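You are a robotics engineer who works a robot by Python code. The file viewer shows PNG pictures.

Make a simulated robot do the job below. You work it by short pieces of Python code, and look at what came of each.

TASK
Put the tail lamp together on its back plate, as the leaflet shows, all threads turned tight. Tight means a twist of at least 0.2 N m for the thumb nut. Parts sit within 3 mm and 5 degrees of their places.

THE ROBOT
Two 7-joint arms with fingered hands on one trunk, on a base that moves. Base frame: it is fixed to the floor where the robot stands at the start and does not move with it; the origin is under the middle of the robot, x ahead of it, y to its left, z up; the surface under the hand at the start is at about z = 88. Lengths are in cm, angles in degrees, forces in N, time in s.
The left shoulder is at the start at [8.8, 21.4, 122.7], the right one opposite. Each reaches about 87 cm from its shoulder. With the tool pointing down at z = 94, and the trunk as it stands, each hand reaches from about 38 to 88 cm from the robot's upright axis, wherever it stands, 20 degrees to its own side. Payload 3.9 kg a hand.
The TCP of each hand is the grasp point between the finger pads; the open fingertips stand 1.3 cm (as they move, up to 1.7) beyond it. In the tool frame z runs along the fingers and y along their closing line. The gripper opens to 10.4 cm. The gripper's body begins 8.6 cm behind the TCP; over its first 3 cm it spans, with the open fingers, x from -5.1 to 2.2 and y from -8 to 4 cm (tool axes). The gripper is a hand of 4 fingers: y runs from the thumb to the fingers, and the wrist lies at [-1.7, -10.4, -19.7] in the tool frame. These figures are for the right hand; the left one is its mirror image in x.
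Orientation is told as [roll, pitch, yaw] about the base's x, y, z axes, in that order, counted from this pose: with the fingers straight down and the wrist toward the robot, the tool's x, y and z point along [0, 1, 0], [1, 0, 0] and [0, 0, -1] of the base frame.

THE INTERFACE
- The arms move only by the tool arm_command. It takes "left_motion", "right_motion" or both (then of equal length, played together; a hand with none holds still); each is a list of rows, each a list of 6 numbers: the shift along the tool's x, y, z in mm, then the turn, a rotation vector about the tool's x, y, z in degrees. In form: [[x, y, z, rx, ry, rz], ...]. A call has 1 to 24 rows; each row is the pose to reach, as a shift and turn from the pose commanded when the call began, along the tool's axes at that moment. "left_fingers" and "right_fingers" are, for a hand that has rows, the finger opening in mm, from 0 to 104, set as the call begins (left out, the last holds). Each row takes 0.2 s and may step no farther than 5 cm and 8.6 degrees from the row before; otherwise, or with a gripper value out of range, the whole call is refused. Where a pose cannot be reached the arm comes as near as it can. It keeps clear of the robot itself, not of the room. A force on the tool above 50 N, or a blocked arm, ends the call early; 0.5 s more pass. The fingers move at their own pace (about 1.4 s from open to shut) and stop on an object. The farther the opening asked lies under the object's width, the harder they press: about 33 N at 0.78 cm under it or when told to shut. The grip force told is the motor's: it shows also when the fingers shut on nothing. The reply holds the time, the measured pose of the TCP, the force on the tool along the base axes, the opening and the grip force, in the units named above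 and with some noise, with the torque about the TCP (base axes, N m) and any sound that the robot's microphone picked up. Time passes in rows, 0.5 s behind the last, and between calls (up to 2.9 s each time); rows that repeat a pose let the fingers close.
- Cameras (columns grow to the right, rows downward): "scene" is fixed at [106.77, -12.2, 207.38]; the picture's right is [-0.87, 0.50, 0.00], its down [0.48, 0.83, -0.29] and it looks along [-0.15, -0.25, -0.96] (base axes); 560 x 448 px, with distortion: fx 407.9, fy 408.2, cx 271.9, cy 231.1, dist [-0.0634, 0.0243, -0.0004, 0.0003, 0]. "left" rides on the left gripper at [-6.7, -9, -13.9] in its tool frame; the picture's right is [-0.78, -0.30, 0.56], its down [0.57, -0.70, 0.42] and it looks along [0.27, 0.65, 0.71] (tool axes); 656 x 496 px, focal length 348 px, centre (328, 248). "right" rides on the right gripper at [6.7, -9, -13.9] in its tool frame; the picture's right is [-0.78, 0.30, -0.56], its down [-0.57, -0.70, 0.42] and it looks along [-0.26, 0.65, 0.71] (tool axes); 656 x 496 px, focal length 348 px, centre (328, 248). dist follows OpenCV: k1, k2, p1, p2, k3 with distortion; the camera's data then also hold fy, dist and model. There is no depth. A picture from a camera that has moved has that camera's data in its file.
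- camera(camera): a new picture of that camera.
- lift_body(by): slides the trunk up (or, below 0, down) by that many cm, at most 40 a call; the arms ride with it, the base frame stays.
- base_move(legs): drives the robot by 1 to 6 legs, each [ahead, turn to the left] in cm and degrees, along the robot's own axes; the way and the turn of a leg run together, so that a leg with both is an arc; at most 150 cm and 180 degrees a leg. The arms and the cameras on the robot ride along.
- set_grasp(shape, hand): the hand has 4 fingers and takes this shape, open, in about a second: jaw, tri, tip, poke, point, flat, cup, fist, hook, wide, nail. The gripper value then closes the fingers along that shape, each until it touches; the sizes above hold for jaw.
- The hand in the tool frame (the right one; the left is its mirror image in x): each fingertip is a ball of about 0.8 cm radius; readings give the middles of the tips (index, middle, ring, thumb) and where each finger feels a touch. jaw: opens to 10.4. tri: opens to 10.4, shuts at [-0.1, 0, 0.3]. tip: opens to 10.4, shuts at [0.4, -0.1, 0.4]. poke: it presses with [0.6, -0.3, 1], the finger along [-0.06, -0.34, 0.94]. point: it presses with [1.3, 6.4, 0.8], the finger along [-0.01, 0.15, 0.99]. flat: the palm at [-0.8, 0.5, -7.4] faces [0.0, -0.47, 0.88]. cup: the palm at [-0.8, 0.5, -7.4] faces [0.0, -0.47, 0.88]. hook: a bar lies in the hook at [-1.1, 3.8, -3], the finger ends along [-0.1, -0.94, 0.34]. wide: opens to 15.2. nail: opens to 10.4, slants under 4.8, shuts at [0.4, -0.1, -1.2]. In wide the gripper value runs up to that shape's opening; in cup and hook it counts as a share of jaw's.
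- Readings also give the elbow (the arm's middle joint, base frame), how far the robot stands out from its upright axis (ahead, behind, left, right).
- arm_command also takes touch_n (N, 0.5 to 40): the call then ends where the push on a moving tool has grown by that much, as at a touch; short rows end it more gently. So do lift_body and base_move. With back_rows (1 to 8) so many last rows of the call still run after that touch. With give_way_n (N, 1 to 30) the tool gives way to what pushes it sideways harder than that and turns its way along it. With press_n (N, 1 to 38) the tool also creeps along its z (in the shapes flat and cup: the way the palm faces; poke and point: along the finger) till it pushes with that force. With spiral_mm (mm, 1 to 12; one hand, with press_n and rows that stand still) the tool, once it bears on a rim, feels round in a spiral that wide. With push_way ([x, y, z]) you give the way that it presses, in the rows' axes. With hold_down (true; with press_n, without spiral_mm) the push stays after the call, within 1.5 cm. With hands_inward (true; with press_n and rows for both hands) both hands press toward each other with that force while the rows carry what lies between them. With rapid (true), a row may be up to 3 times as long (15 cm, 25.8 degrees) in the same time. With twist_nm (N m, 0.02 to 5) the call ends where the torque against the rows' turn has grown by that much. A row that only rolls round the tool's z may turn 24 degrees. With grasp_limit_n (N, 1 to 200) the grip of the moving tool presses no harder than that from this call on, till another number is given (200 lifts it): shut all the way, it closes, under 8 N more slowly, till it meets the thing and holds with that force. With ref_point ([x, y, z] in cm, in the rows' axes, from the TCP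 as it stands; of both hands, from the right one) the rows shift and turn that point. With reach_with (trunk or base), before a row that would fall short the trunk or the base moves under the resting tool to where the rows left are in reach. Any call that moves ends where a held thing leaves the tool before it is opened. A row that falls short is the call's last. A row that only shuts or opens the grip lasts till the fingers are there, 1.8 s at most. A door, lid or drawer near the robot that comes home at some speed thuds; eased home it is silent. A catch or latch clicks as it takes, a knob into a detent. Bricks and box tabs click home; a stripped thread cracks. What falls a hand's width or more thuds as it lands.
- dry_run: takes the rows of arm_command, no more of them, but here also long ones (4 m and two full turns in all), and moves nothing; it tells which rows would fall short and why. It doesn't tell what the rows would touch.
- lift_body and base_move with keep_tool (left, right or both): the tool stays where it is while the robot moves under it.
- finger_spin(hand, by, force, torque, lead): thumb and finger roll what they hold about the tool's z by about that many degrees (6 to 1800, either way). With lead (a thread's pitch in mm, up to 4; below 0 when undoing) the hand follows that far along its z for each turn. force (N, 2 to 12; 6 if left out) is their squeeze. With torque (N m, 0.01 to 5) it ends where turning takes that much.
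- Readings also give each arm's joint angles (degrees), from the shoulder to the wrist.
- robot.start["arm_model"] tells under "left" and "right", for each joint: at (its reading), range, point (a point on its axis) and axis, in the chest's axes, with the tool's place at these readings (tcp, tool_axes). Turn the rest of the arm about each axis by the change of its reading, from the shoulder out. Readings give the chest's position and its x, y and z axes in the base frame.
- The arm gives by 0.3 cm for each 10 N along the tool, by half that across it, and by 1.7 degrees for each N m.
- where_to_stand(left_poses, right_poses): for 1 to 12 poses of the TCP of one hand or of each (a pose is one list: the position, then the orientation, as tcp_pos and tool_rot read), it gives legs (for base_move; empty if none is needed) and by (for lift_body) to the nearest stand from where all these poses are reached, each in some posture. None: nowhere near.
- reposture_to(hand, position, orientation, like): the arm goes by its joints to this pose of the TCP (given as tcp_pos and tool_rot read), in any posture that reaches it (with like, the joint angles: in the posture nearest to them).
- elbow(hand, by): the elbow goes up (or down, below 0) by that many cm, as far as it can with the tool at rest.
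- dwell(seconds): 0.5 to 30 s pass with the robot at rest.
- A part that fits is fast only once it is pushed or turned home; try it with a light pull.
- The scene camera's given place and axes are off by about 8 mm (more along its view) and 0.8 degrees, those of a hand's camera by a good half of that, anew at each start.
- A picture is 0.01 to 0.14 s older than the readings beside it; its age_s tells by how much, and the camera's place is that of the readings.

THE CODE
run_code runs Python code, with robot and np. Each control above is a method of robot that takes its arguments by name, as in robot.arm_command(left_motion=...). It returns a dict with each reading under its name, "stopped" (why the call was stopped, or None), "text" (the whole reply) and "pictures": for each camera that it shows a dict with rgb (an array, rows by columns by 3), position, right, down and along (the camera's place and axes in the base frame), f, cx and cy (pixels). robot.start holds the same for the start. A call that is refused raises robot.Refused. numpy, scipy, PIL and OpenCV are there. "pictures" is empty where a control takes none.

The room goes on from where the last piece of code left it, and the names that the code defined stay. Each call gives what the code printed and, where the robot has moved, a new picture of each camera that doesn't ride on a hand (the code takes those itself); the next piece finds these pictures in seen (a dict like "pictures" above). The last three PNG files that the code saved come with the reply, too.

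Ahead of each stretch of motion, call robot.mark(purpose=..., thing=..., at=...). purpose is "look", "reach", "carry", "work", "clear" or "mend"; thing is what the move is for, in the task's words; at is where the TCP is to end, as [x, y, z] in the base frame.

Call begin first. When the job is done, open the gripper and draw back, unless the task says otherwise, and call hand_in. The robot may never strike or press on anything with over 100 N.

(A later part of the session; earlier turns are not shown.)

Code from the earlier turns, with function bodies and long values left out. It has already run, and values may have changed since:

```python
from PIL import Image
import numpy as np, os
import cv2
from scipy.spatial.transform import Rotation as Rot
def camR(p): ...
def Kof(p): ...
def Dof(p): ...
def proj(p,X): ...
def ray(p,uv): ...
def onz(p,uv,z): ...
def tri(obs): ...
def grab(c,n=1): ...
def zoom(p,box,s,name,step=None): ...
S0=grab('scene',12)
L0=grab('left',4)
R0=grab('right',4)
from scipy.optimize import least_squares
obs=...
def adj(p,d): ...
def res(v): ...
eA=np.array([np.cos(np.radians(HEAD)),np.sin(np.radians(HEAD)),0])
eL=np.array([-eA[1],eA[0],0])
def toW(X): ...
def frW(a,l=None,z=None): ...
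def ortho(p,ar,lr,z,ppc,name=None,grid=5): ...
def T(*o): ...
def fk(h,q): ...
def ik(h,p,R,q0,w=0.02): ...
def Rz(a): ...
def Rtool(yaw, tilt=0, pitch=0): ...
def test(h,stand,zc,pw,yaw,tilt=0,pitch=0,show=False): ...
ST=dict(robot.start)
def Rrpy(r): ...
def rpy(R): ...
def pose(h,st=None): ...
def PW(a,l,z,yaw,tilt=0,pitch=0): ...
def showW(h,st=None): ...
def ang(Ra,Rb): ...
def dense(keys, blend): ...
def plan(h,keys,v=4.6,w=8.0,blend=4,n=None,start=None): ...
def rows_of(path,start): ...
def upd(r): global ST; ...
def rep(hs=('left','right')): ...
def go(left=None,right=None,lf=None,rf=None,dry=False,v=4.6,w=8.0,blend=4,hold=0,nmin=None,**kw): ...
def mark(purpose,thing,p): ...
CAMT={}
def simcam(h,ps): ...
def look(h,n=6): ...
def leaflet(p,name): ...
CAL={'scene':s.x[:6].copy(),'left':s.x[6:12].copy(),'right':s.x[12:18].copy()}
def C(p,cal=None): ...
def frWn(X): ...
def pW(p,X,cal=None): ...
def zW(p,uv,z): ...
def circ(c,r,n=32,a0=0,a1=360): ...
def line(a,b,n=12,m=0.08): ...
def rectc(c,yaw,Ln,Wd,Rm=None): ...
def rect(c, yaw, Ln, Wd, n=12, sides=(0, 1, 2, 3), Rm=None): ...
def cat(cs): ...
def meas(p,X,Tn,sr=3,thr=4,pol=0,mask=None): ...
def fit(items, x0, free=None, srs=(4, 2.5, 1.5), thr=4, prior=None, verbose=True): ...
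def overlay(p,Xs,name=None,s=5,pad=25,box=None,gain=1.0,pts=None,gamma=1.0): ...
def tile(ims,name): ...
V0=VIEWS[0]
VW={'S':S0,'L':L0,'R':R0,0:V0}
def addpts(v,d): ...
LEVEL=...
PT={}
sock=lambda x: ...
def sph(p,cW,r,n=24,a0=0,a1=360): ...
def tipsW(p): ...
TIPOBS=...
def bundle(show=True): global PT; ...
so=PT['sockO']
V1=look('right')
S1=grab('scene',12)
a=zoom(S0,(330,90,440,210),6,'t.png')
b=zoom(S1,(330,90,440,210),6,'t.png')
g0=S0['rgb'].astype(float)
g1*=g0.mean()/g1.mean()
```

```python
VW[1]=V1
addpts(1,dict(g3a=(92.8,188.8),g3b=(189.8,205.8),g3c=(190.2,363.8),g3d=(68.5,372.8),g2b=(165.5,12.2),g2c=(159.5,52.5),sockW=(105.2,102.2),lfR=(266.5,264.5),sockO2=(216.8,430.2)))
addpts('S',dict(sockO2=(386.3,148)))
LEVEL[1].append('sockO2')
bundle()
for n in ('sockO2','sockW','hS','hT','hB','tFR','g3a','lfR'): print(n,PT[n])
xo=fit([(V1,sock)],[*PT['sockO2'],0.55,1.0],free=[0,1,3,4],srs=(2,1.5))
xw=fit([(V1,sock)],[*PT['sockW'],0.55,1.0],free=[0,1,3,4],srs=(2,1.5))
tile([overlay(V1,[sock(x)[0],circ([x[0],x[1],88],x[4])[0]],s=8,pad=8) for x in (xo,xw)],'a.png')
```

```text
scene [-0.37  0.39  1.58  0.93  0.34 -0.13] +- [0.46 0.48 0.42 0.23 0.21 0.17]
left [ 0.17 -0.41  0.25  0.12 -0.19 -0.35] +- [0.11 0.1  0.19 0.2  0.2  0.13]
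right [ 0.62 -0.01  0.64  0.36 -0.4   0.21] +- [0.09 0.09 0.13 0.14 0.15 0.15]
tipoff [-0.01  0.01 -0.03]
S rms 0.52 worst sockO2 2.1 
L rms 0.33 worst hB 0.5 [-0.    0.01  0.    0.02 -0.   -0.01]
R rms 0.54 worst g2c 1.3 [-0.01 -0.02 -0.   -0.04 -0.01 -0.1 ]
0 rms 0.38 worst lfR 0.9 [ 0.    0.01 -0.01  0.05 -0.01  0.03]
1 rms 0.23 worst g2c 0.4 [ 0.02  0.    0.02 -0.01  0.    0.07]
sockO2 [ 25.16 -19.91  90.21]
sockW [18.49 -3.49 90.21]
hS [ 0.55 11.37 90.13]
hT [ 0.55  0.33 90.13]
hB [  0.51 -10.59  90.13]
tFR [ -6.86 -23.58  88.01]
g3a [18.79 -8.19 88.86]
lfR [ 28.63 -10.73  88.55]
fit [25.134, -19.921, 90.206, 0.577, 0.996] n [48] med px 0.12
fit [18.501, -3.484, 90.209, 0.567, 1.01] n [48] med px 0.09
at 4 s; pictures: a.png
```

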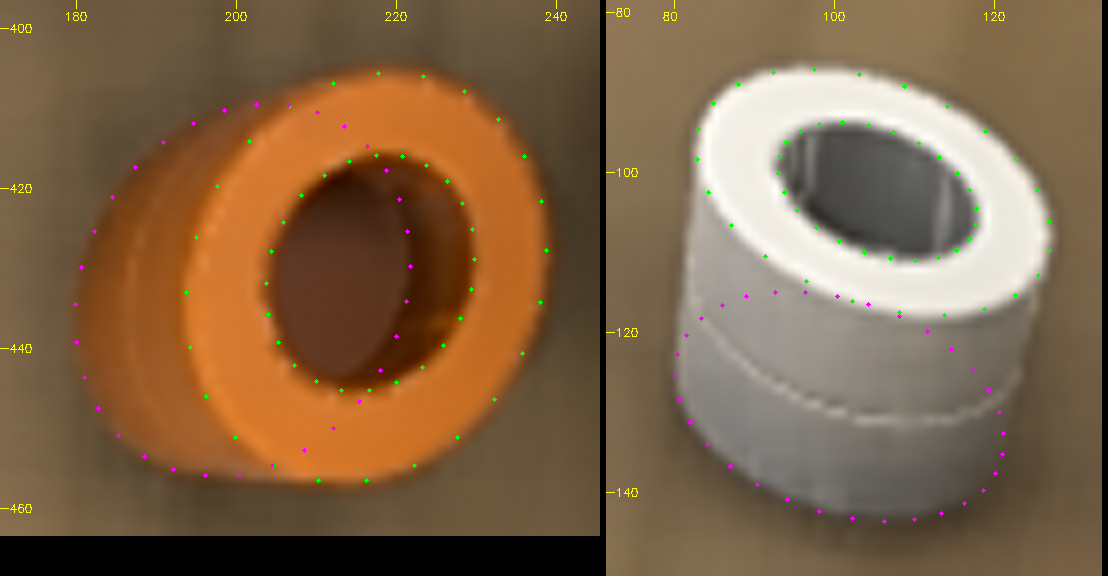

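```python
V2=look('right'); print(V2['position'],V1['position'],V2['age_s'])
xo=fit([(V2,sock)],[25.3,-19.6,90.21,0.57,1.0],free=[0,1],srs=(8,5,2,1.5))
print(pW(S1,xo[:3]),pW(S0,PT['sockO']))
overlay(V2,[sock(xo)[0],circ([xo[0],xo[1],88],xo[4])[0]],'a.png',s=8,pad=30);
```

```text
[ 46.89 -40.18 107.29] [ 46.89 -40.18 107.29] 0.043
fit [25.4, -19.58, 90.21, 0.57, 1.0] n [19] med px 0.77
[[387.11 148.07]] [[371.23 143.24]]
at 4 s; pictures: a.png
```

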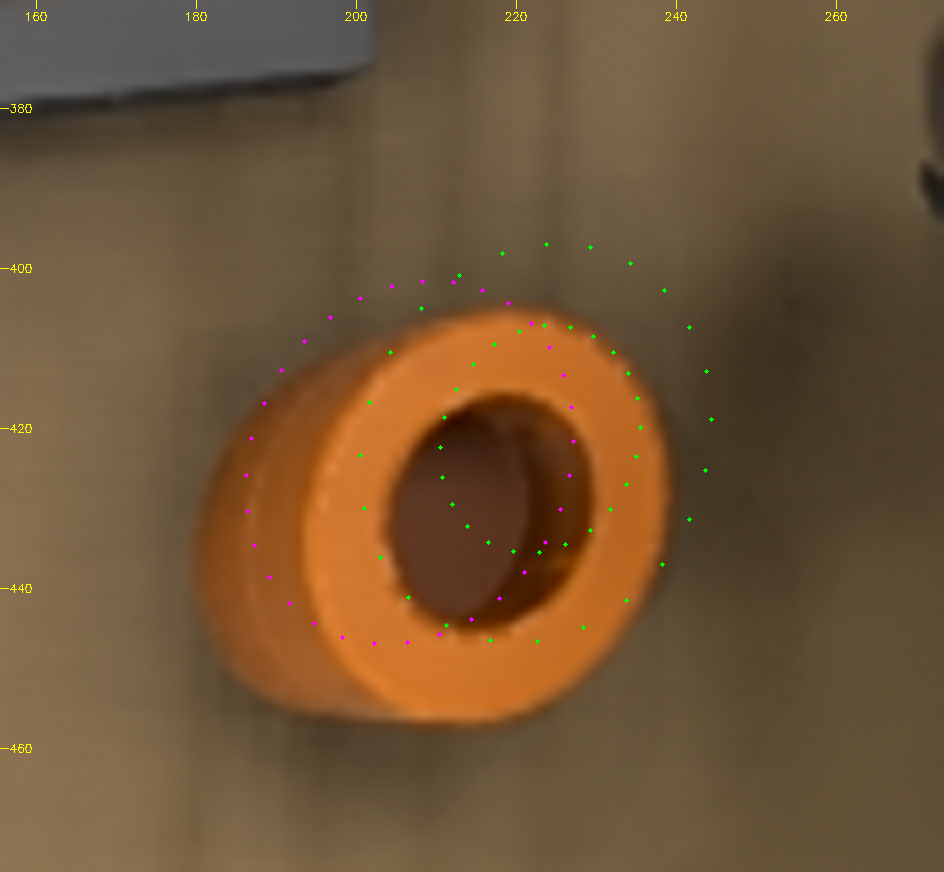

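```python
ims=[]
for v,n in ((L0,'hB'),(L0,'hT'),(R0,'hB')):
    c=PT[n]
    ims.append(overlay(v,[circ(c,1.08,16)[0],circ(c-[0,0,0.8],1.08,16)[0]],s=12,pad=6,gain=2.5))
tile(ims,'a.png')
```

```text
at 4 s; pictures: a.png
```

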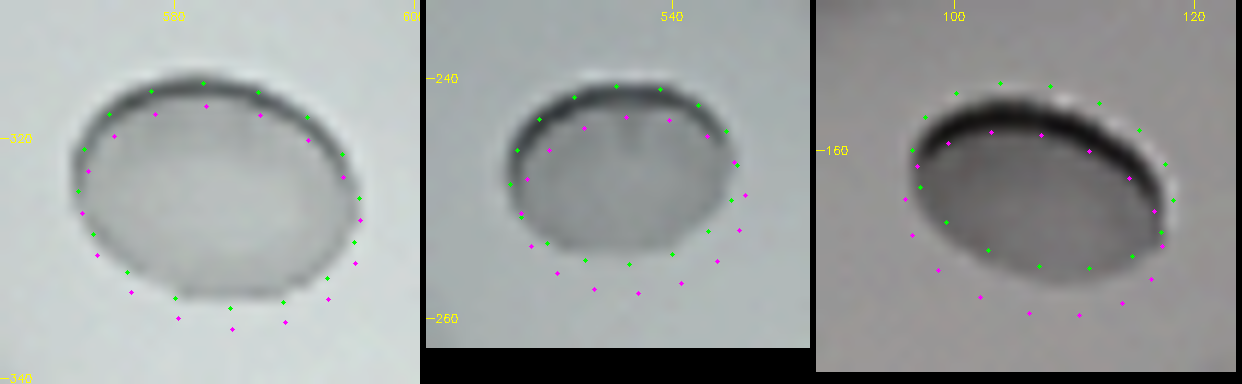

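```python
so=np.array([25.13,-19.92,90.2])
mark('mend','orange socket',frW(so[0],so[1],93.0))
go(right=[PW(so[0],so[1],93.0,58)]); rep('right')
V3=look('right')
xo=fit([(V3,sock)],[*so,0.57,1.0],free=[0,1],srs=(4,2,1.5))
overlay(V3,[sock(xo)[0],np.array([PT[n] for n in PT if n[0] in 'gsl' and PT[n][2]<92 and PT[n][1]<12])],'a.png',s=2,box=(0,0,656,496));
```

```text
t 5.3 stopped None
right W [ 25.24 -19.77  93.2 ] rpy [ 0.4   0.   58.26] F [0.1, 0.1, 0.1] T [0.03, 0.02, -0.02] gap 3.95 grip 0.1
   q [-17.2, 61.7, 7.2, 127.1, 28.5, -82.2, 67.1] elbow [ 34.41 -61.7  106.5 ] tips [[0.95, 2.89, 0.32], [-1.16, 2.79, 0.43], [-2.9, -0.62, -5.36], [0.01, -2.87, 0.32]]
right joints allow a turn about the tool's z of: [90.0, -240.0]
fit [25.292, -19.884, 90.2, 0.57, 1.0] n [48] med px 0.11
at 5 s; pictures: scene, a.png
```

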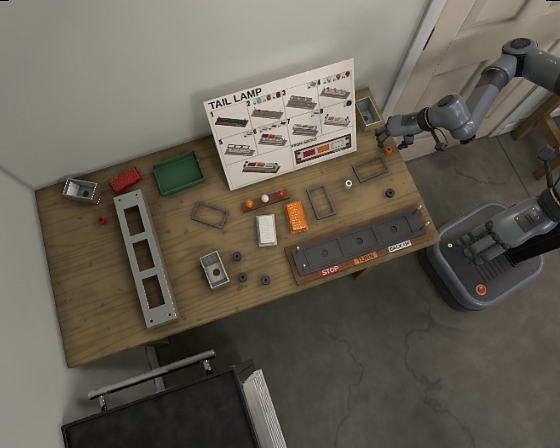

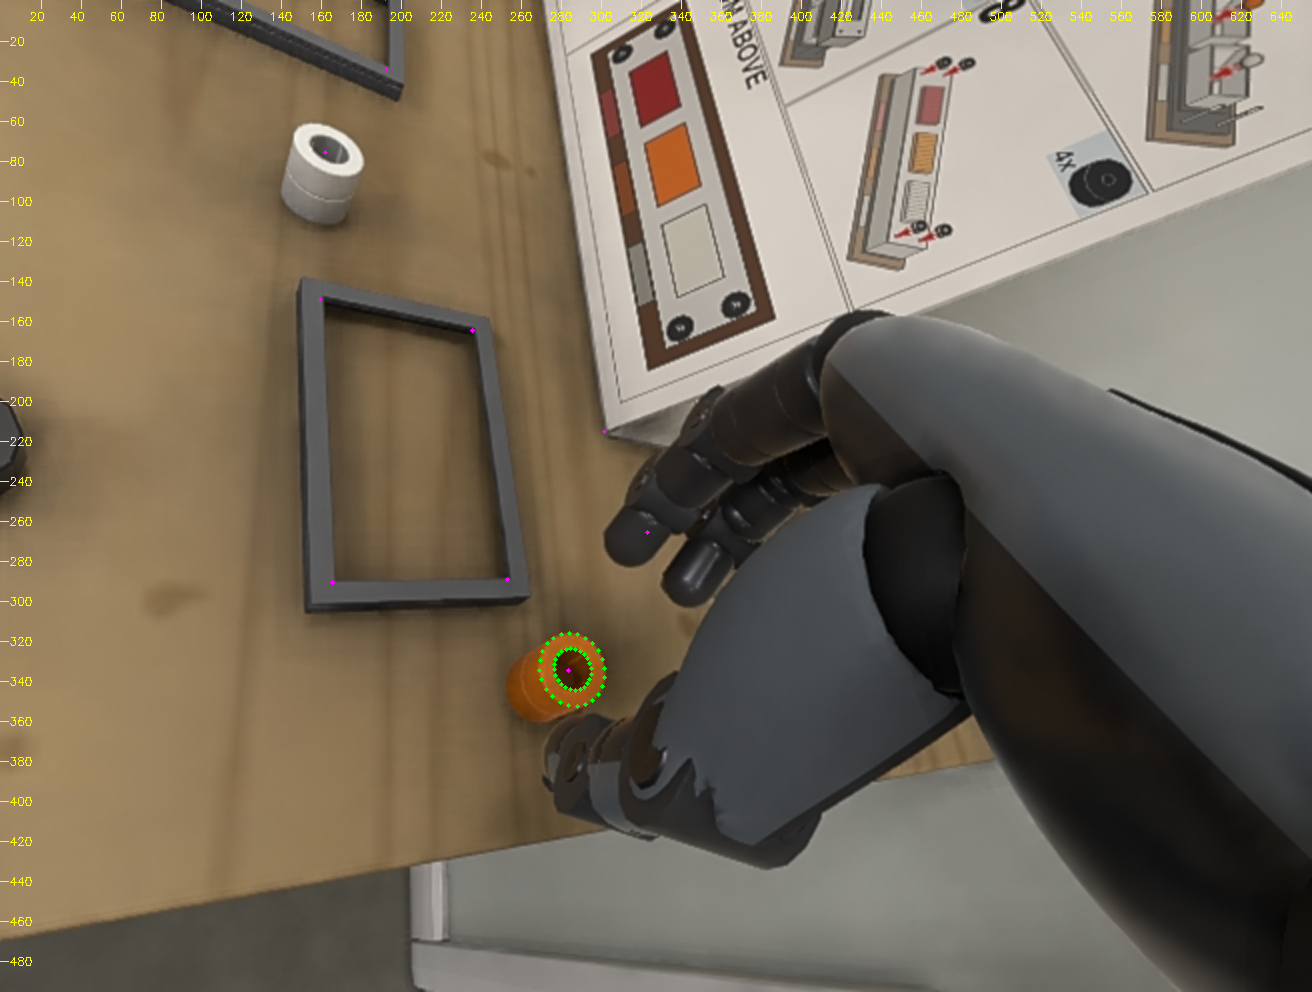

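```python
for p in [R0,V0,V1,V3]:
    tp,tR=p['tcp']; c=tR.T@(p['position']-tp); Rc=camR(p)@tR
    print(np.round(c,3).tolist(),np.round(np.degrees(Rot.from_matrix(Rc.T@CAMT['right'][1]).as_rotvec()),3).tolist())
print(ST['text'])
VW[3]=V3
gask=lambda x: rect(x[:3],x[3],x[4],x[5])
g3=np.mean([PT['g3'+k] for k in 'abcd'],0); d=PT['g3a']-PT['g3d']; yw=np.degrees(np.arctan2(d[1],d[0]))
for v in (V0,V1,V3):
    fit([(v,gask)],[*g3,yw,9.1,4.8],free=[0,1,3,4,5],srs=(3,2,1.5)); fit([(v,sock)],[*PT['sockW'],0.57,1.0],free=[0,1],srs=(3,2,1.5))
```

```text
[6.804, -9.006, -13.884] [0.0, -0.0, -0.0]
[6.676, -8.824, -13.912] [0.113, 0.14, 0.164]
[6.778, -8.99, -13.874] [0.056, -0.084, 0.113]
[6.74, -9.042, -13.943] [-0.063, -0.112, 0.137]
clock: 5.3
left_tcp_pos: [57.58, -10.38, 124.55]
left_tool_rot: [0.0, 0.0, 0.0]
left_wrist_force: [0.4, 1.1, -0.2]
left_ft_torque: [0.0, -0.02, 0.0]
left_finger_gap: 10.38
left_gripper_force: 0.0
left_shape: jaw
left_fingertips: [[-1.23, 5.95, 0.22], [1.15, 5.99, 0.42], [3.55, 5.95, 0.04], [-0.02, -6.03, 0.07]]
left_joint angles: [120.1, 33.6, -79.4, 66.4, -91.5, 84.1, -120.7]
left_elbow: [33.64, 22.12, 138.37]
right_tcp_pos: [45.95, -46.94, 93.2]
right_tool_rot: [0.4, 0.0, -42.6]
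right_wrist_force: [0.1, 0.1, 0.1]
right_ft_torque: [0.03, 0.02, -0.02]
right_finger_gap: 3.95
right_gripper_force: 0.1
right_shape: tri
right_fingertips: [[0.95, 2.89, 0.32], [-1.16, 2.79, 0.43], [-2.9, -0.62, -5.36], [0.01, -2.87, 0.32]]
right_joint angles: [-17.2, 61.7, 7.2, 127.1, 28.5, -82.2, 67.1]
right_elbow: [3.04, -48.05, 106.5]
right joints allow a turn about the tool's z of: [90.0, -240.0]
trunk travel left (down, up): [-65.0, 29.0]
robot x, y, heading: [0.04, -0.6, -0.1]
stands out: [65.2, 23.5, 29.6, 55.7]
chest position: [0.04, -0.07, 119.55]
chest axes: [[1.0, 0.0, -0.0004], [0.0, 1.0, 0.0002], [0.0004, -0.0002, 1.0]]
fit [21.476, -12.465, 88.856, 93.743, 9.054, 4.859] n [48] med px 0.12
fit [18.51, -3.461, 90.209, 0.57, 1.0] n [48] med px 0.11
fit [21.461, -12.523, 88.856, 93.771, 9.074, 4.85] n [48] med px 0.07
fit [18.501, -3.484, 90.209, 0.57, 1.0] n [48] med px 0.13
fit [21.564, -12.45, 88.856, 93.835, 9.153, 4.879] n [48] med px 0.09
fit [18.605, -3.292, 90.209, 0.57, 1.0] n [48] med px 0.21
at 5 s; pictures: none, as the robot has not moved
```

```python
PAIRS=[]
MX=np.diag([-1.,1,1])
def addpair(p):
    tp,tR=p['tcp']; c=tR.T@(p['position']-tp); Rc=camR(p)@tR
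    if p['hand']=='left': c=MX@c; Rc=MX@Rc@MX
    PAIRS.append((c,Rc))
    cm=np.mean([a for a,b in PAIRS],0); Rm=Rot.from_matrix(np.array([b for a,b in PAIRS])).mean().as_matrix()
    CAMT['right']=(cm,Rm); CAMT['left']=(MX@cm,MX@Rm@MX)
for p in [R0,L0,V0,V1,V3]: addpair(p)
print(CAMT)
def campose(p):
    c,Rc=CAMT[p['hand']]; tR=Rot.from_matrix(camR(p).T@Rc).as_matrix(); return np.array(p['position'])-tR@c,tR
def rpose(h,st=None):
    st=st or ST; return np.array(st[h+'_tcp_pos'],float),Rrpy(st[h+'_tool_rot'])
_pc={}
def pose(h,st=None):
    if st is not None: return rpose(h,st)
    key=(h,ST['clock'],tuple(ST[h+'_tcp_pos']))
    if key not in _pc:
        p=robot.camera(camera=h)['pictures'][h]; p['hand']=h; p['tcp']=rpose(h); addpair(p); _pc[key]=campose(p)
    return _pc[key]
for p in [R0,L0,V0,V1,V3]: p['tcp']=campose(p)
def add_gask(key,v,nm,x0):
    x=fit([(v,gask)],x0,free=[0,1,3,4,5],srs=(3,2,1.5),verbose=False); k=rectc(x[:3],x[3],x[4],x[5])
    addpts(key,{nm+c:tuple(pW(v,k[i])[0]) for c,i in zip('adcb',range(4))})
for key in (0,1,3,'R'):
    add_gask(key,VW[key],'g3',[*g3,yw,9.1,4.8])
    x=fit([(VW[key],sock)],[*PT['sockW'],0.57,1.0],free=[0,1],srs=(3,2,1.5),verbose=False); addpts(key,dict(sockW=tuple(pW(VW[key],x[:3])[0])))
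addpts(3,dict(sockO2=tuple(pW(V3,xo[:3])[0]),lfR=(302.5,216.3))); del obs['sockO2']['S']
bundle()
for n in ('sockO2','sockW','hS','hT','hB','tFR','g3a','lfR'): print(n,PT[n])
xo=fit([(V3,sock)],[*PT['sockO2'],0.57,1.0],free=[0,1],srs=(3,2,1.5)); print(showW('right'))
mark('reach','orange socket',frW(xo[0],xo[1],90.0))
go(right=[PW(xo[0],xo[1],90.0,58)],v=2); rep('right')
def grip(h,f=0,lim=12,n=1,**kw):
    return upd(robot.arm_command(**{h+'_motion':[[0]*6]*n,h+'_fingers':f},grasp_limit_n=lim,**kw))
V4=look('right'); fit([(V4,sock)],[*xo[:3],0.57,1.0],free=[0,1],srs=(3,2,1.5))
zoom(V4,(240,220,420,420),4,'a.png',step=20);
```

```text
{'left': (array([ -6.75,  -8.97, -13.9 ]), array([[-0.77, -0.3 ,  0.56],
       [ 0.57, -0.7 ,  0.42],
       [ 0.27,  0.65,  0.71]])), 'right': (array([  6.75,  -8.97, -13.9 ]), array([[-0.77,  0.3 , -0.56],
       [-0.57, -0.7 ,  0.42],
       [-0.27,  0.65,  0.71]]))}
scene [-0.2   0.4   1.63  0.91  0.4  -0.05] +- [0.45 0.48 0.39 0.23 0.2  0.17]
left [ 0.22 -0.39  0.22  0.15 -0.18 -0.29] +- [0.11 0.1  0.19 0.2  0.2  0.13]
right [ 0.59 -0.07  0.62  0.4  -0.46  0.28] +- [0.09 0.09 0.13 0.13 0.15 0.15]
tipoff [-0.01 -0.   -0.03]
S rms 0.32 worst bdFL 1.1 
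L rms 0.31 worst hB 0.5 [-0.    0.01  0.    0.02 -0.   -0.01]
R rms 0.49 worst g2c 1.2 [-0.01 -0.01 -0.01 -0.04 -0.01 -0.08]
0 rms 0.35 worst lfR 0.7 [ 0.01 -0.   -0.    0.04 -0.02  0.03]
1 rms 0.34 worst lfR 0.7 [ 0.05 -0.   -0.02 -0.02 -0.01  0.04]
3 rms 0.39 worst lfR 0.7 [-0.04  0.    0.03  0.01  0.02  0.02]
sockO2 [ 25.11 -19.9   90.4 ]
sockW [18.51 -3.59 90.4 ]
hS [ 0.58 11.31 90.17]
hT [ 0.59  0.27 90.16]
hB [  0.55 -10.63  90.16]
tFR [ -6.79 -23.63  88.03]
g3a [18.75 -8.22 89.03]
lfR [ 28.66 -10.71  88.54]
fit [25.175, -19.897, 90.399, 0.57, 1.0] n [48] med px 0.07
(array([ 25.25, -19.82,  93.26]), array([ 0.31, -0.08, 58.23]))
t 6.3 stopped None
right W [ 25.12 -19.86  89.67] rpy [-0.09  0.03 57.94] F [1.0, 0.2, 0.4] T [0.02, -0.01, -0.03] gap 3.95 grip 0.1
   q [-17.5, 60.5, 2.3, 124.6, 24.1, -78.6, 69.0] elbow [ 33.82 -61.67 105.67] tips [[0.95, 2.89, 0.32], [-1.16, 2.79, 0.43], [-2.9, -0.62, -5.36], [0.01, -2.87, 0.32]]
right joints allow a turn about the tool's z of: [50.0, -240.0]
fit [25.032, -19.907, 90.399, 0.57, 1.0] n [48] med px 0.16
at 6 s; pictures: scene, a.png
```

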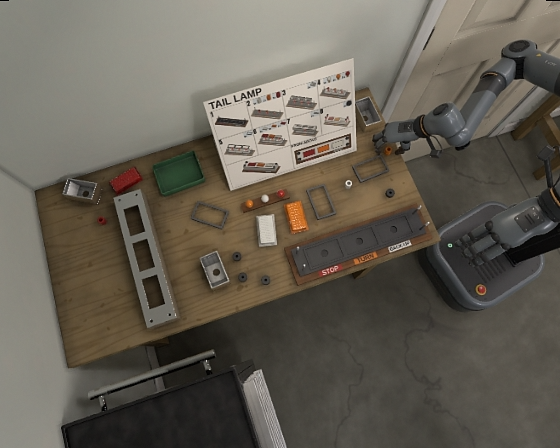

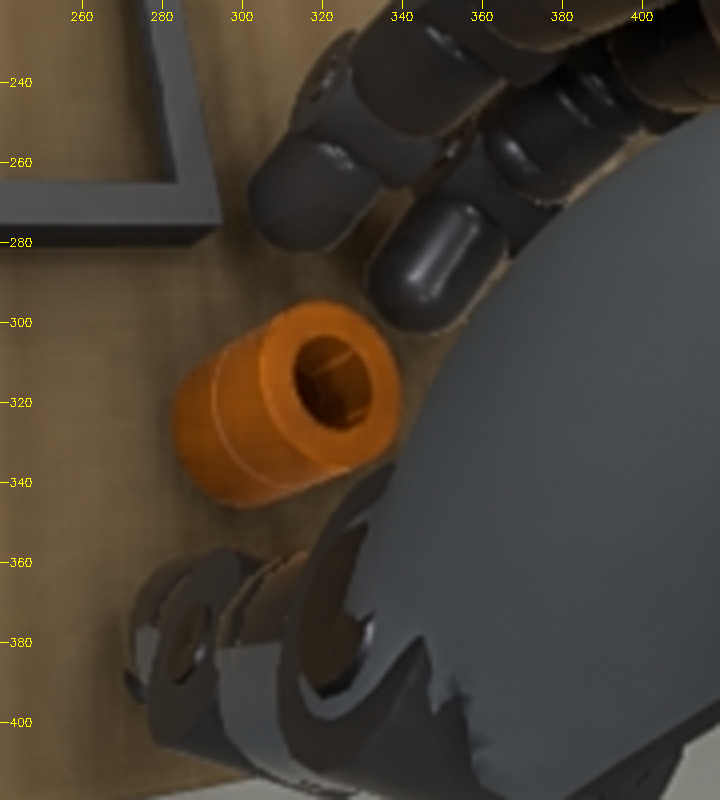

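```python
print(ST['text'])
Lq=look('left'); print(Lq['position'],L0['position'],np.round(Lq['along'],4).tolist(),np.round(L0['along'],4).tolist())
def shift(a,b,box):
    x0,y0,x1,y1=box; g=lambda p: cv2.cvtColor(p['rgb'][y0:y1,x0:x1],cv2.COLOR_RGB2GRAY).astype(np.float32)
    M=np.eye(2,3,dtype=np.float32); cv2.findTransformECC(g(a),g(b),M,cv2.MOTION_TRANSLATION); return M[:,2]
print(shift(L0,Lq,(440,150,560,380)), pW(Lq,PT['hT'])-pW(L0,PT['hT']))
print(V4['position'],V4['age_s'],rpose('right')[0],pose('right')[0])
x=fit([(V4,gask)],[*np.mean([PT['g3'+k] for k in 'abcd'],0),yw,9.1,4.8],free=[0,1,3,4,5],srs=(3,2,1.5))
for v in (V1,V3): fit([(v,gask)],x,free=[0,1,3,4,5],srs=(3,2,1.5))
```

```text
clock: 6.3
left_tcp_pos: [57.57, -10.36, 124.57]
left_tool_rot: [0.0, 0.0, 0.0]
left_wrist_force: [-0.4, -0.4, -0.4]
left_ft_torque: [-0.03, -0.02, -0.01]
left_finger_gap: 10.38
left_gripper_force: 0.1
left_shape: jaw
left_fingertips: [[-1.23, 5.95, 0.22], [1.15, 5.99, 0.42], [3.55, 5.95, 0.04], [-0.02, -6.03, 0.07]]
left_joint angles: [120.1, 33.7, -79.4, 66.6, -91.6, 84.1, -120.6]
left_elbow: [33.0, 22.08, 138.42]
right_tcp_pos: [45.77, -46.87, 89.76]
right_tool_rot: [-0.2, -0.1, -42.8]
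right_wrist_force: [1.0, 0.2, 0.4]
right_ft_torque: [0.02, -0.01, -0.03]
right_finger_gap: 3.95
right_gripper_force: 0.1
right_shape: tri
right_fingertips: [[0.95, 2.89, 0.32], [-1.16, 2.79, 0.43], [-2.9, -0.62, -5.36], [0.01, -2.87, 0.32]]
right_joint angles: [-17.5, 60.5, 2.3, 124.6, 24.1, -78.6, 69.0]
right_elbow: [3.18, -47.47, 105.67]
right joints allow a turn about the tool's z of: [50.0, -240.0]
trunk travel left (down, up): [-65.0, 29.0]
robot x, y, heading: [0.04, -0.6, -0.1]
stands out: [65.2, 23.5, 29.6, 55.3]
chest position: [0.1, -0.03, 119.78]
chest axes: [[1.0, 0.0, -0.0002], [0.0, 1.0, 0.0001], [0.0002, -0.0001, 1.0]]
[ 48.55 -17.12 138.46] [ 48.53 -17.11 138.48] [0.6485, 0.2652, -0.7135] [0.6486, 0.2651, -0.7135]
[0.08 0.11] [[0.03 0.03]]
[ 43.94 -35.73 103.56] 0.052 [ 45.77 -46.87  89.76] [ 45.88 -46.81  89.67]
fit [21.391, -12.598, 89.034, 93.789, 8.964, 4.786] n [48] med px 0.07
fit [21.421, -12.566, 89.034, 93.785, 8.989, 4.808] n [48] med px 0.07
fit [21.494, -12.528, 89.034, 93.864, 9.064, 4.838] n [48] med px 0.10
at 6 s; pictures: none, as the robot has not moved
```

```python
mark('reach','orange socket',frW(25.12,-19.88,90.0))
upd(robot.arm_command(right_motion=[[0,0,-3,0,0,0]]*4,right_fingers=0,grasp_limit_n=12)); rep('right')
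V5=look('right'); fit([(V5,sock)],[25.1,-19.9,90.3,0.57,1.0],free=[0,1],srs=(4,2,1.5))
zoom(V5,(240,220,420,420),4,'a.png',step=20);
```

```text
t 7.5 stopped None
right W [ 25.23 -19.88  90.08] rpy [-0.09 -0.1  57.95] F [0.0, 0.6, 1.4] T [0.02, -0.01, -0.01] gap 1.32 grip 0.1
   q [-17.6, 60.6, 2.8, 124.9, 24.5, -79.0, 68.8] elbow [ 33.95 -61.99 105.74] tips [[0.76, 1.37, 0.5], [-1.16, 1.46, 0.39], [-2.9, -0.62, -5.36], [-0.16, -1.71, 0.3]]
left_mean force: [0.18, 0.03, -0.14]
right_mean force: [0.21, -0.08, -0.27]
right_touch: [[0.51, 0.78, 0.45], -, -, [0.15, -0.99, 0.29]]
right joints allow a turn about the tool's z of: [90.0, -240.0]
fit [25.26, -19.991, 90.3, 0.57, 1.0] n [46] med px 0.23
at 7 s; pictures: scene, a.png
```

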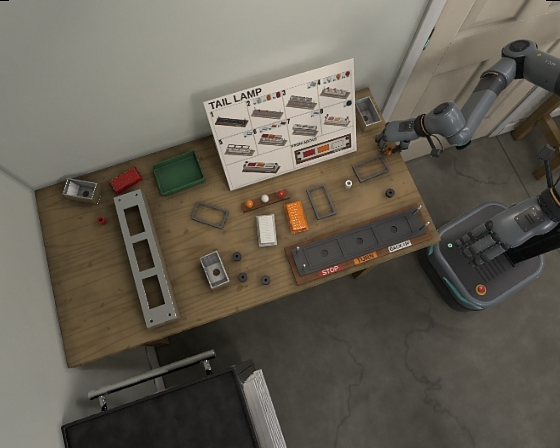

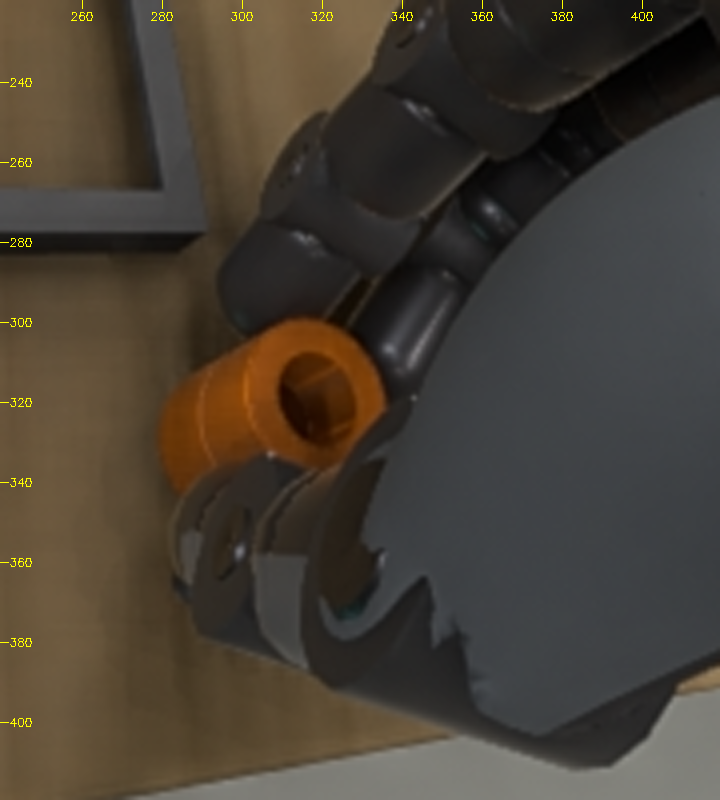

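```python
grip('right',0,12); rep('right')
V5=look('right'); x5=fit([(V5,sock)],[25.2,-19.95,90.3,0.57,1.0],free=[0,1],srs=(4,2,1.5))
zoom(V5,(240,220,420,420),4,'a.png',step=20);
```

```text
t 8.2 stopped None
right W [ 25.22 -19.89  90.07] rpy [-0.11 -0.09 57.96] F [-0.2, -0.5, -0.9] T [0.0, 0.0, 0.02] gap 1.13 grip 6.8
   q [-17.6, 60.6, 2.8, 124.9, 24.5, -79.1, 68.8] elbow [ 33.95 -61.99 105.74] tips [[0.81, 1.31, 0.43], [-1.06, 1.04, 0.41], [-2.9, -0.62, -5.36], [-0.07, -1.79, 0.29]]
left_mean force: [-0.17, -0.02, 0.31]
right_mean force: [0.3, -0.11, 0.79]
right_touch: [[0.44, 0.7, 0.39], [-0.66, 0.61, 0.38], -, [0.07, -1.08, 0.24]]
right joints allow a turn about the tool's z of: [90.0, -240.0]
fit [25.134, -20.141, 90.3, 0.57, 1.0] n [47] med px 0.24
at 8 s; pictures: scene, a.png
```

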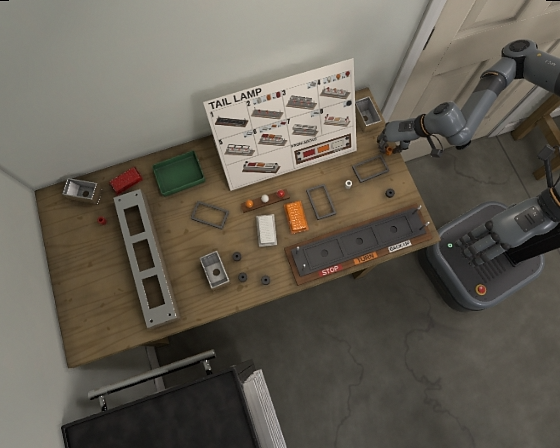

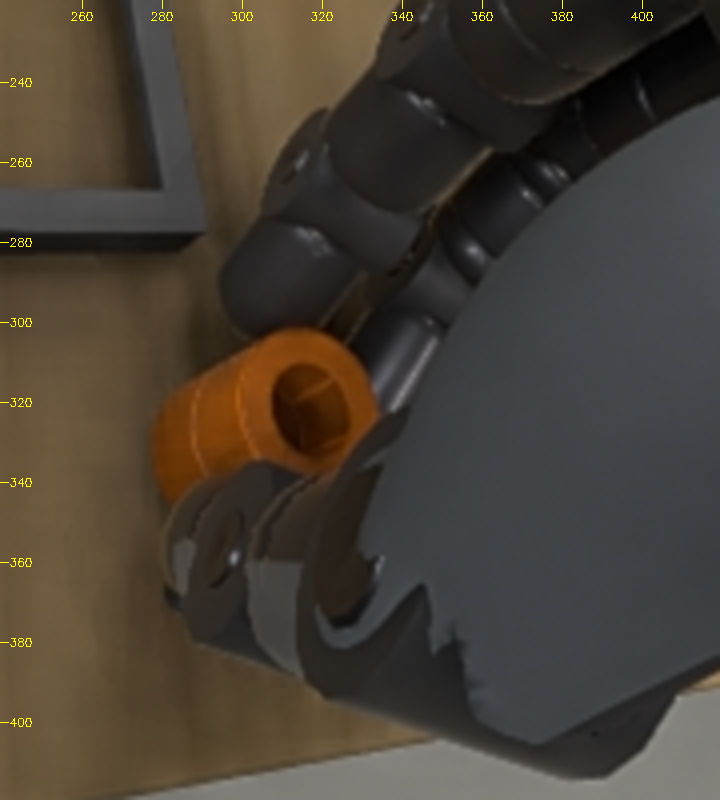

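```python
def inhand(v,XW): tp,tR=v['tcp']; return (frWn(XW)-tp)@tR
hT=PT['hT']
mark('carry','orange socket',frW(hT[0],hT[1],91.6))
p0=showW('right')[0]
go(right=[PW(p0[0]-0.3,p0[1]+0.2,95.5,58),PW(hT[0]+5,hT[1]-3.5,95.5,60),PW(hT[0]+2.4,hT[1]-1.4,93.6,60)],blend=3); rep('right')
V6=look('right')
overlay(V6,[np.vstack([circ(PT[n],1.08)[0] for n in ('hT','hS','hB')]),np.array([PT[n] for n in PT if n[:2] in ('sS','bd','nu')])],'a.png',s=2,box=(0,0,656,496),gain=1.3,gamma=0.8);
```

```text
t 10.5 stopped None
right W [ 2.97 -1.47 93.67] rpy [-0.21 -0.01 60.17] F [-0.4, 0.6, 0.6] T [0.02, 0.03, 0.01] gap 1.18 grip 8.4
   q [42.3, 41.9, -36.9, 88.5, 21.7, -91.0, 75.5] elbow [ 19.36 -38.8  105.6 ] tips [[0.84, 1.31, 0.24], [-1.05, 0.85, 0.41], [-3.01, -0.36, -6.33], [0.01, -1.63, 0.31]]
right_touch: [[0.44, 0.99, 0.25], [-0.69, 0.51, 0.54], -, [0.02, -1.02, 0.28]]
right joints allow a turn about the tool's z of: [80.0, -130.0]
at 10 s; pictures: scene, a.png
```

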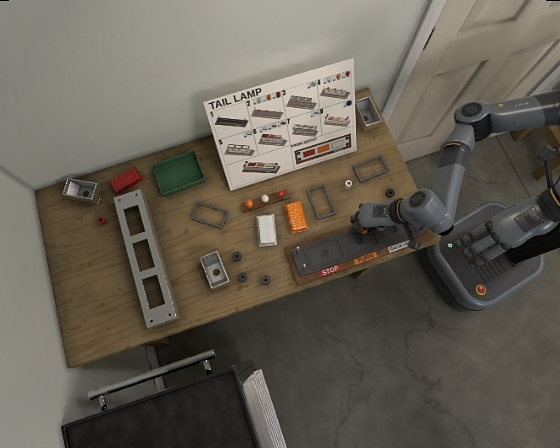

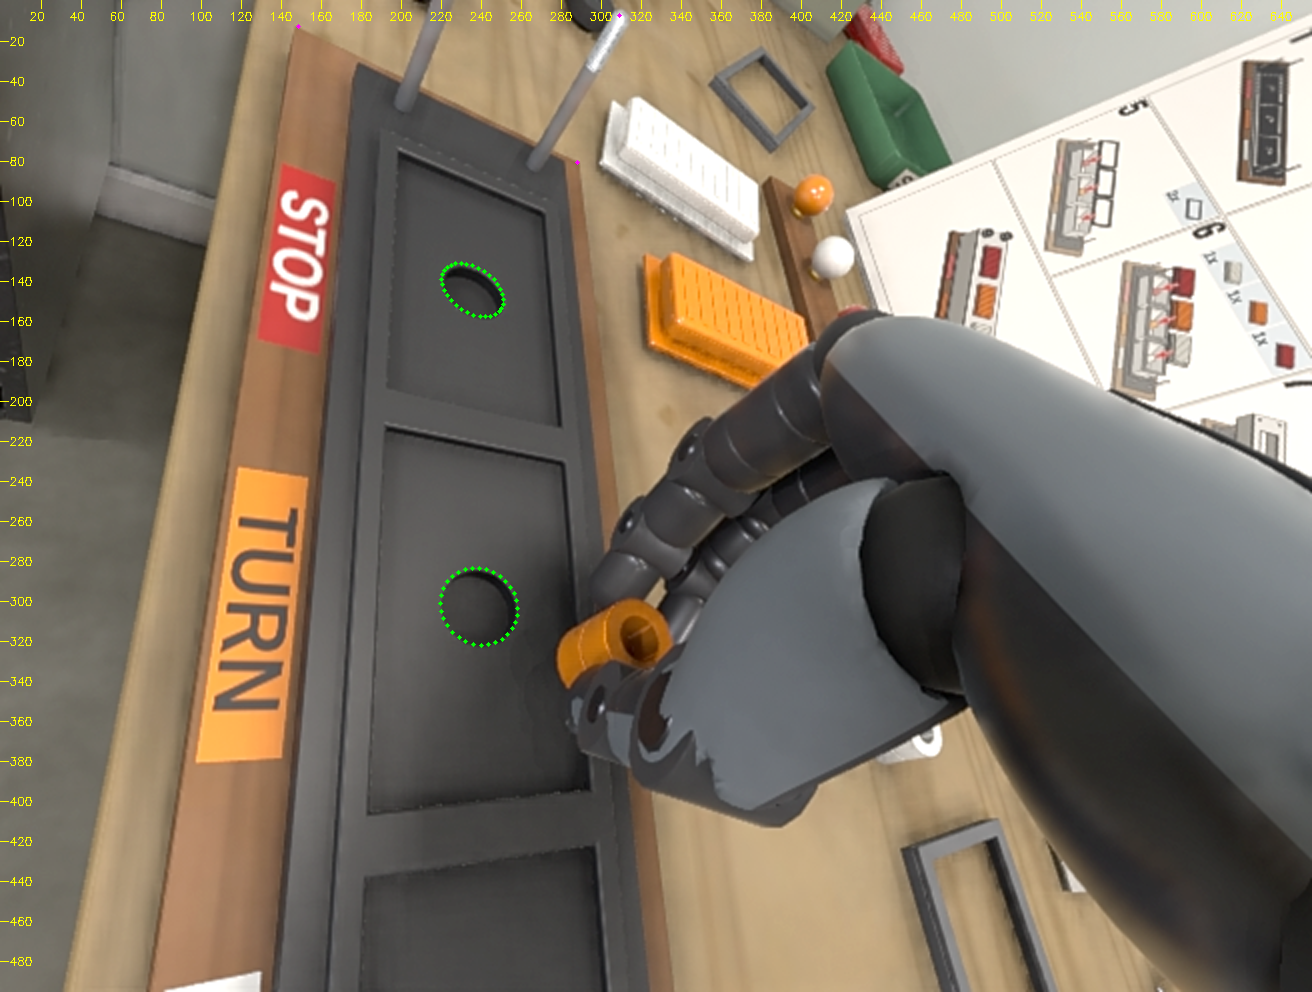

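```python
hole=lambda x: circ(x[:3],x[3],32)
xT=fit([(V6,hole)],[*PT['hT'],1.08],free=[0,1,3],srs=(3,2,1.5),thr=2)
xS=fit([(V6,hole)],[*PT['hS'],1.08],free=[0,1,3],srs=(3,2,1.5),thr=2)
def polymask(polys,shape=(496,656)):
    m=np.zeros(shape,np.uint8)
    for q in polys: cv2.fillPoly(m,[np.array(q,np.int32)],1)
    return m>0
def cylmodel(v,H=2.2,r=1.0,ri=0.57,seam=1.0):
    o=toW(C(v)['position'])
    def m(x):
        Rm=Rot.from_rotvec(np.radians([x[3],x[4],0])).as_matrix(); c=np.array(x[:3])
        az=np.degrees(np.arctan2(o[1]-m.c0[1],o[0]-m.c0[0]))
        cs=[circ([0,0,0],ri,24),circ([0,0,0],r,28),circ([0,0,-H],r,16,az-80,az+80)]
        for sg in (-1,1):
            e=np.array([np.cos(np.radians(az+sg*85)),np.sin(np.radians(az+sg*85)),0])*r; cs.append(line(e+[0,0,-0.2],e+[0,0,-H+0.1],8))
        X,Tn=cat(cs); return X@Rm.T+c,Tn@Rm.T
    return m
V5['mask']=polymask([[(280,350),(290,339),(305,333),(318,336),(333,324),(345,318),(345,400),(280,400)]])
V6['mask']=polymask([[(282,347),(290,336),(305,329),(320,333),(335,320),(345,315),(345,400),(280,400)]])
ims=[]
for v in (V4,V5,V6):
    tp=toW(campose(v)[0]); c0=np.array([25.05,-19.9,90.25]) if v is V4 else tp+[-0.02,-0.15,0.2]
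    m=cylmodel(v); m.c0=c0
    x=fit([(v,m)],[*c0,0,0],srs=(3,2,1.5),prior=[1,1,0.15,10,10]); print(' in tool',(frWn(x[:3])-campose(v)[0])@campose(v)[1])
    ims.append(overlay(v,[m(x)[0]],s=7,pad=6,gain=1.3))
ims.append(overlay(V6,[hole(xT)[0]],s=7,pad=6,gain=2.5))
tile(ims,'a.png'); xh=x
```

```text
fit [0.566, 0.219, 90.165, 1.056] n [32] med px 0.10
fit [0.592, 11.17, 90.165, 1.043] n [32] med px 0.13
fit [25.13, -19.868, 90.265, 0.083, -0.802] n [84] med px 0.14
 in tool [[-0.04 -0.01 -0.6 ]]
fit [25.12, -20.142, 90.311, 0.32, -1.04] n [56] med px 0.19
 in tool [[-0.05 -0.27 -0.24]]
fit [3.088, -1.546, 93.847, -1.565, 3.183] n [55] med px 0.11
 in tool [[-0.14 -0.01 -0.18]]
at 10 s; pictures: a.png
```

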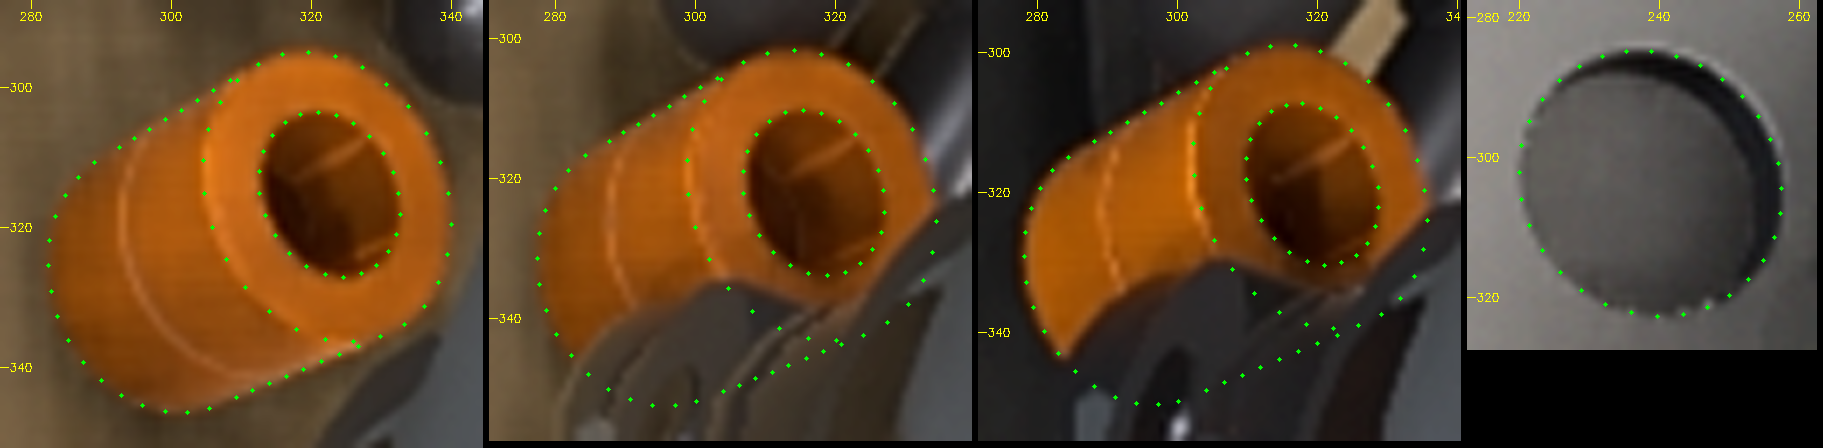

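```python
VW[6]=V6
addpts(6,dict(hT=tuple(pW(V6,xT[:3])[0]),hS=tuple(pW(V6,xS[:3])[0]),bO=(406.2,97.3),bW=(416,128.5),lfL=(422.7,105)))
zoom(V6,(60,0,330,250),5,'a.png',step=20)
zoom(V6,(60,220,330,496),4,'b.png',step=20)
zoom(L0,(430,140,656,450),4,'c.png',step=20)
for nm,z,pts in [('turn',89.27,[(118.75,233.25),(153.25,238.25),(140.25,378.75),(97.75,380.75)]),('stop',89.27,[(141.25,81.75),(167.75,90.25),(159.25,176.75),(128.75,168.25)]),
  ('pT',90.4,[(192.25,210.75),(283.25,229.75),(294.75,394.75),(183.75,406.75)]),('pS',90.4,[(198.25,73.25),(273.25,104.75),(280.25,213.25),(192.75,194.75)]),('pl',90.1,[(178.25,31.25),(281.25,85.75)])]:
    print(nm,[zW(V6,u,z)[:2] for u in pts])
```

```text
turn [array([-5.36,  3.8 ]), array([-3.77,  3.81]), array([-3.76, -3.25]), array([-5.36, -3.24])]
stop [array([-5.32, 14.8 ]), array([-3.75, 14.93]), array([-3.76,  7.83]), array([-5.33,  7.9 ])]
pT [array([-2.14,  5.27]), array([3.53, 5.23]), array([ 3.39, -4.62]), array([-2.14, -4.65])]
pS [array([-2.14, 16.33]), array([ 3.57, 16.34]), array([3.41, 6.44]), array([-2.15,  6.33])]
pl [array([-3.56, 20.15]), array([ 4.67, 19.42])]
at 10 s; pictures: a.png, b.png, c.png
```

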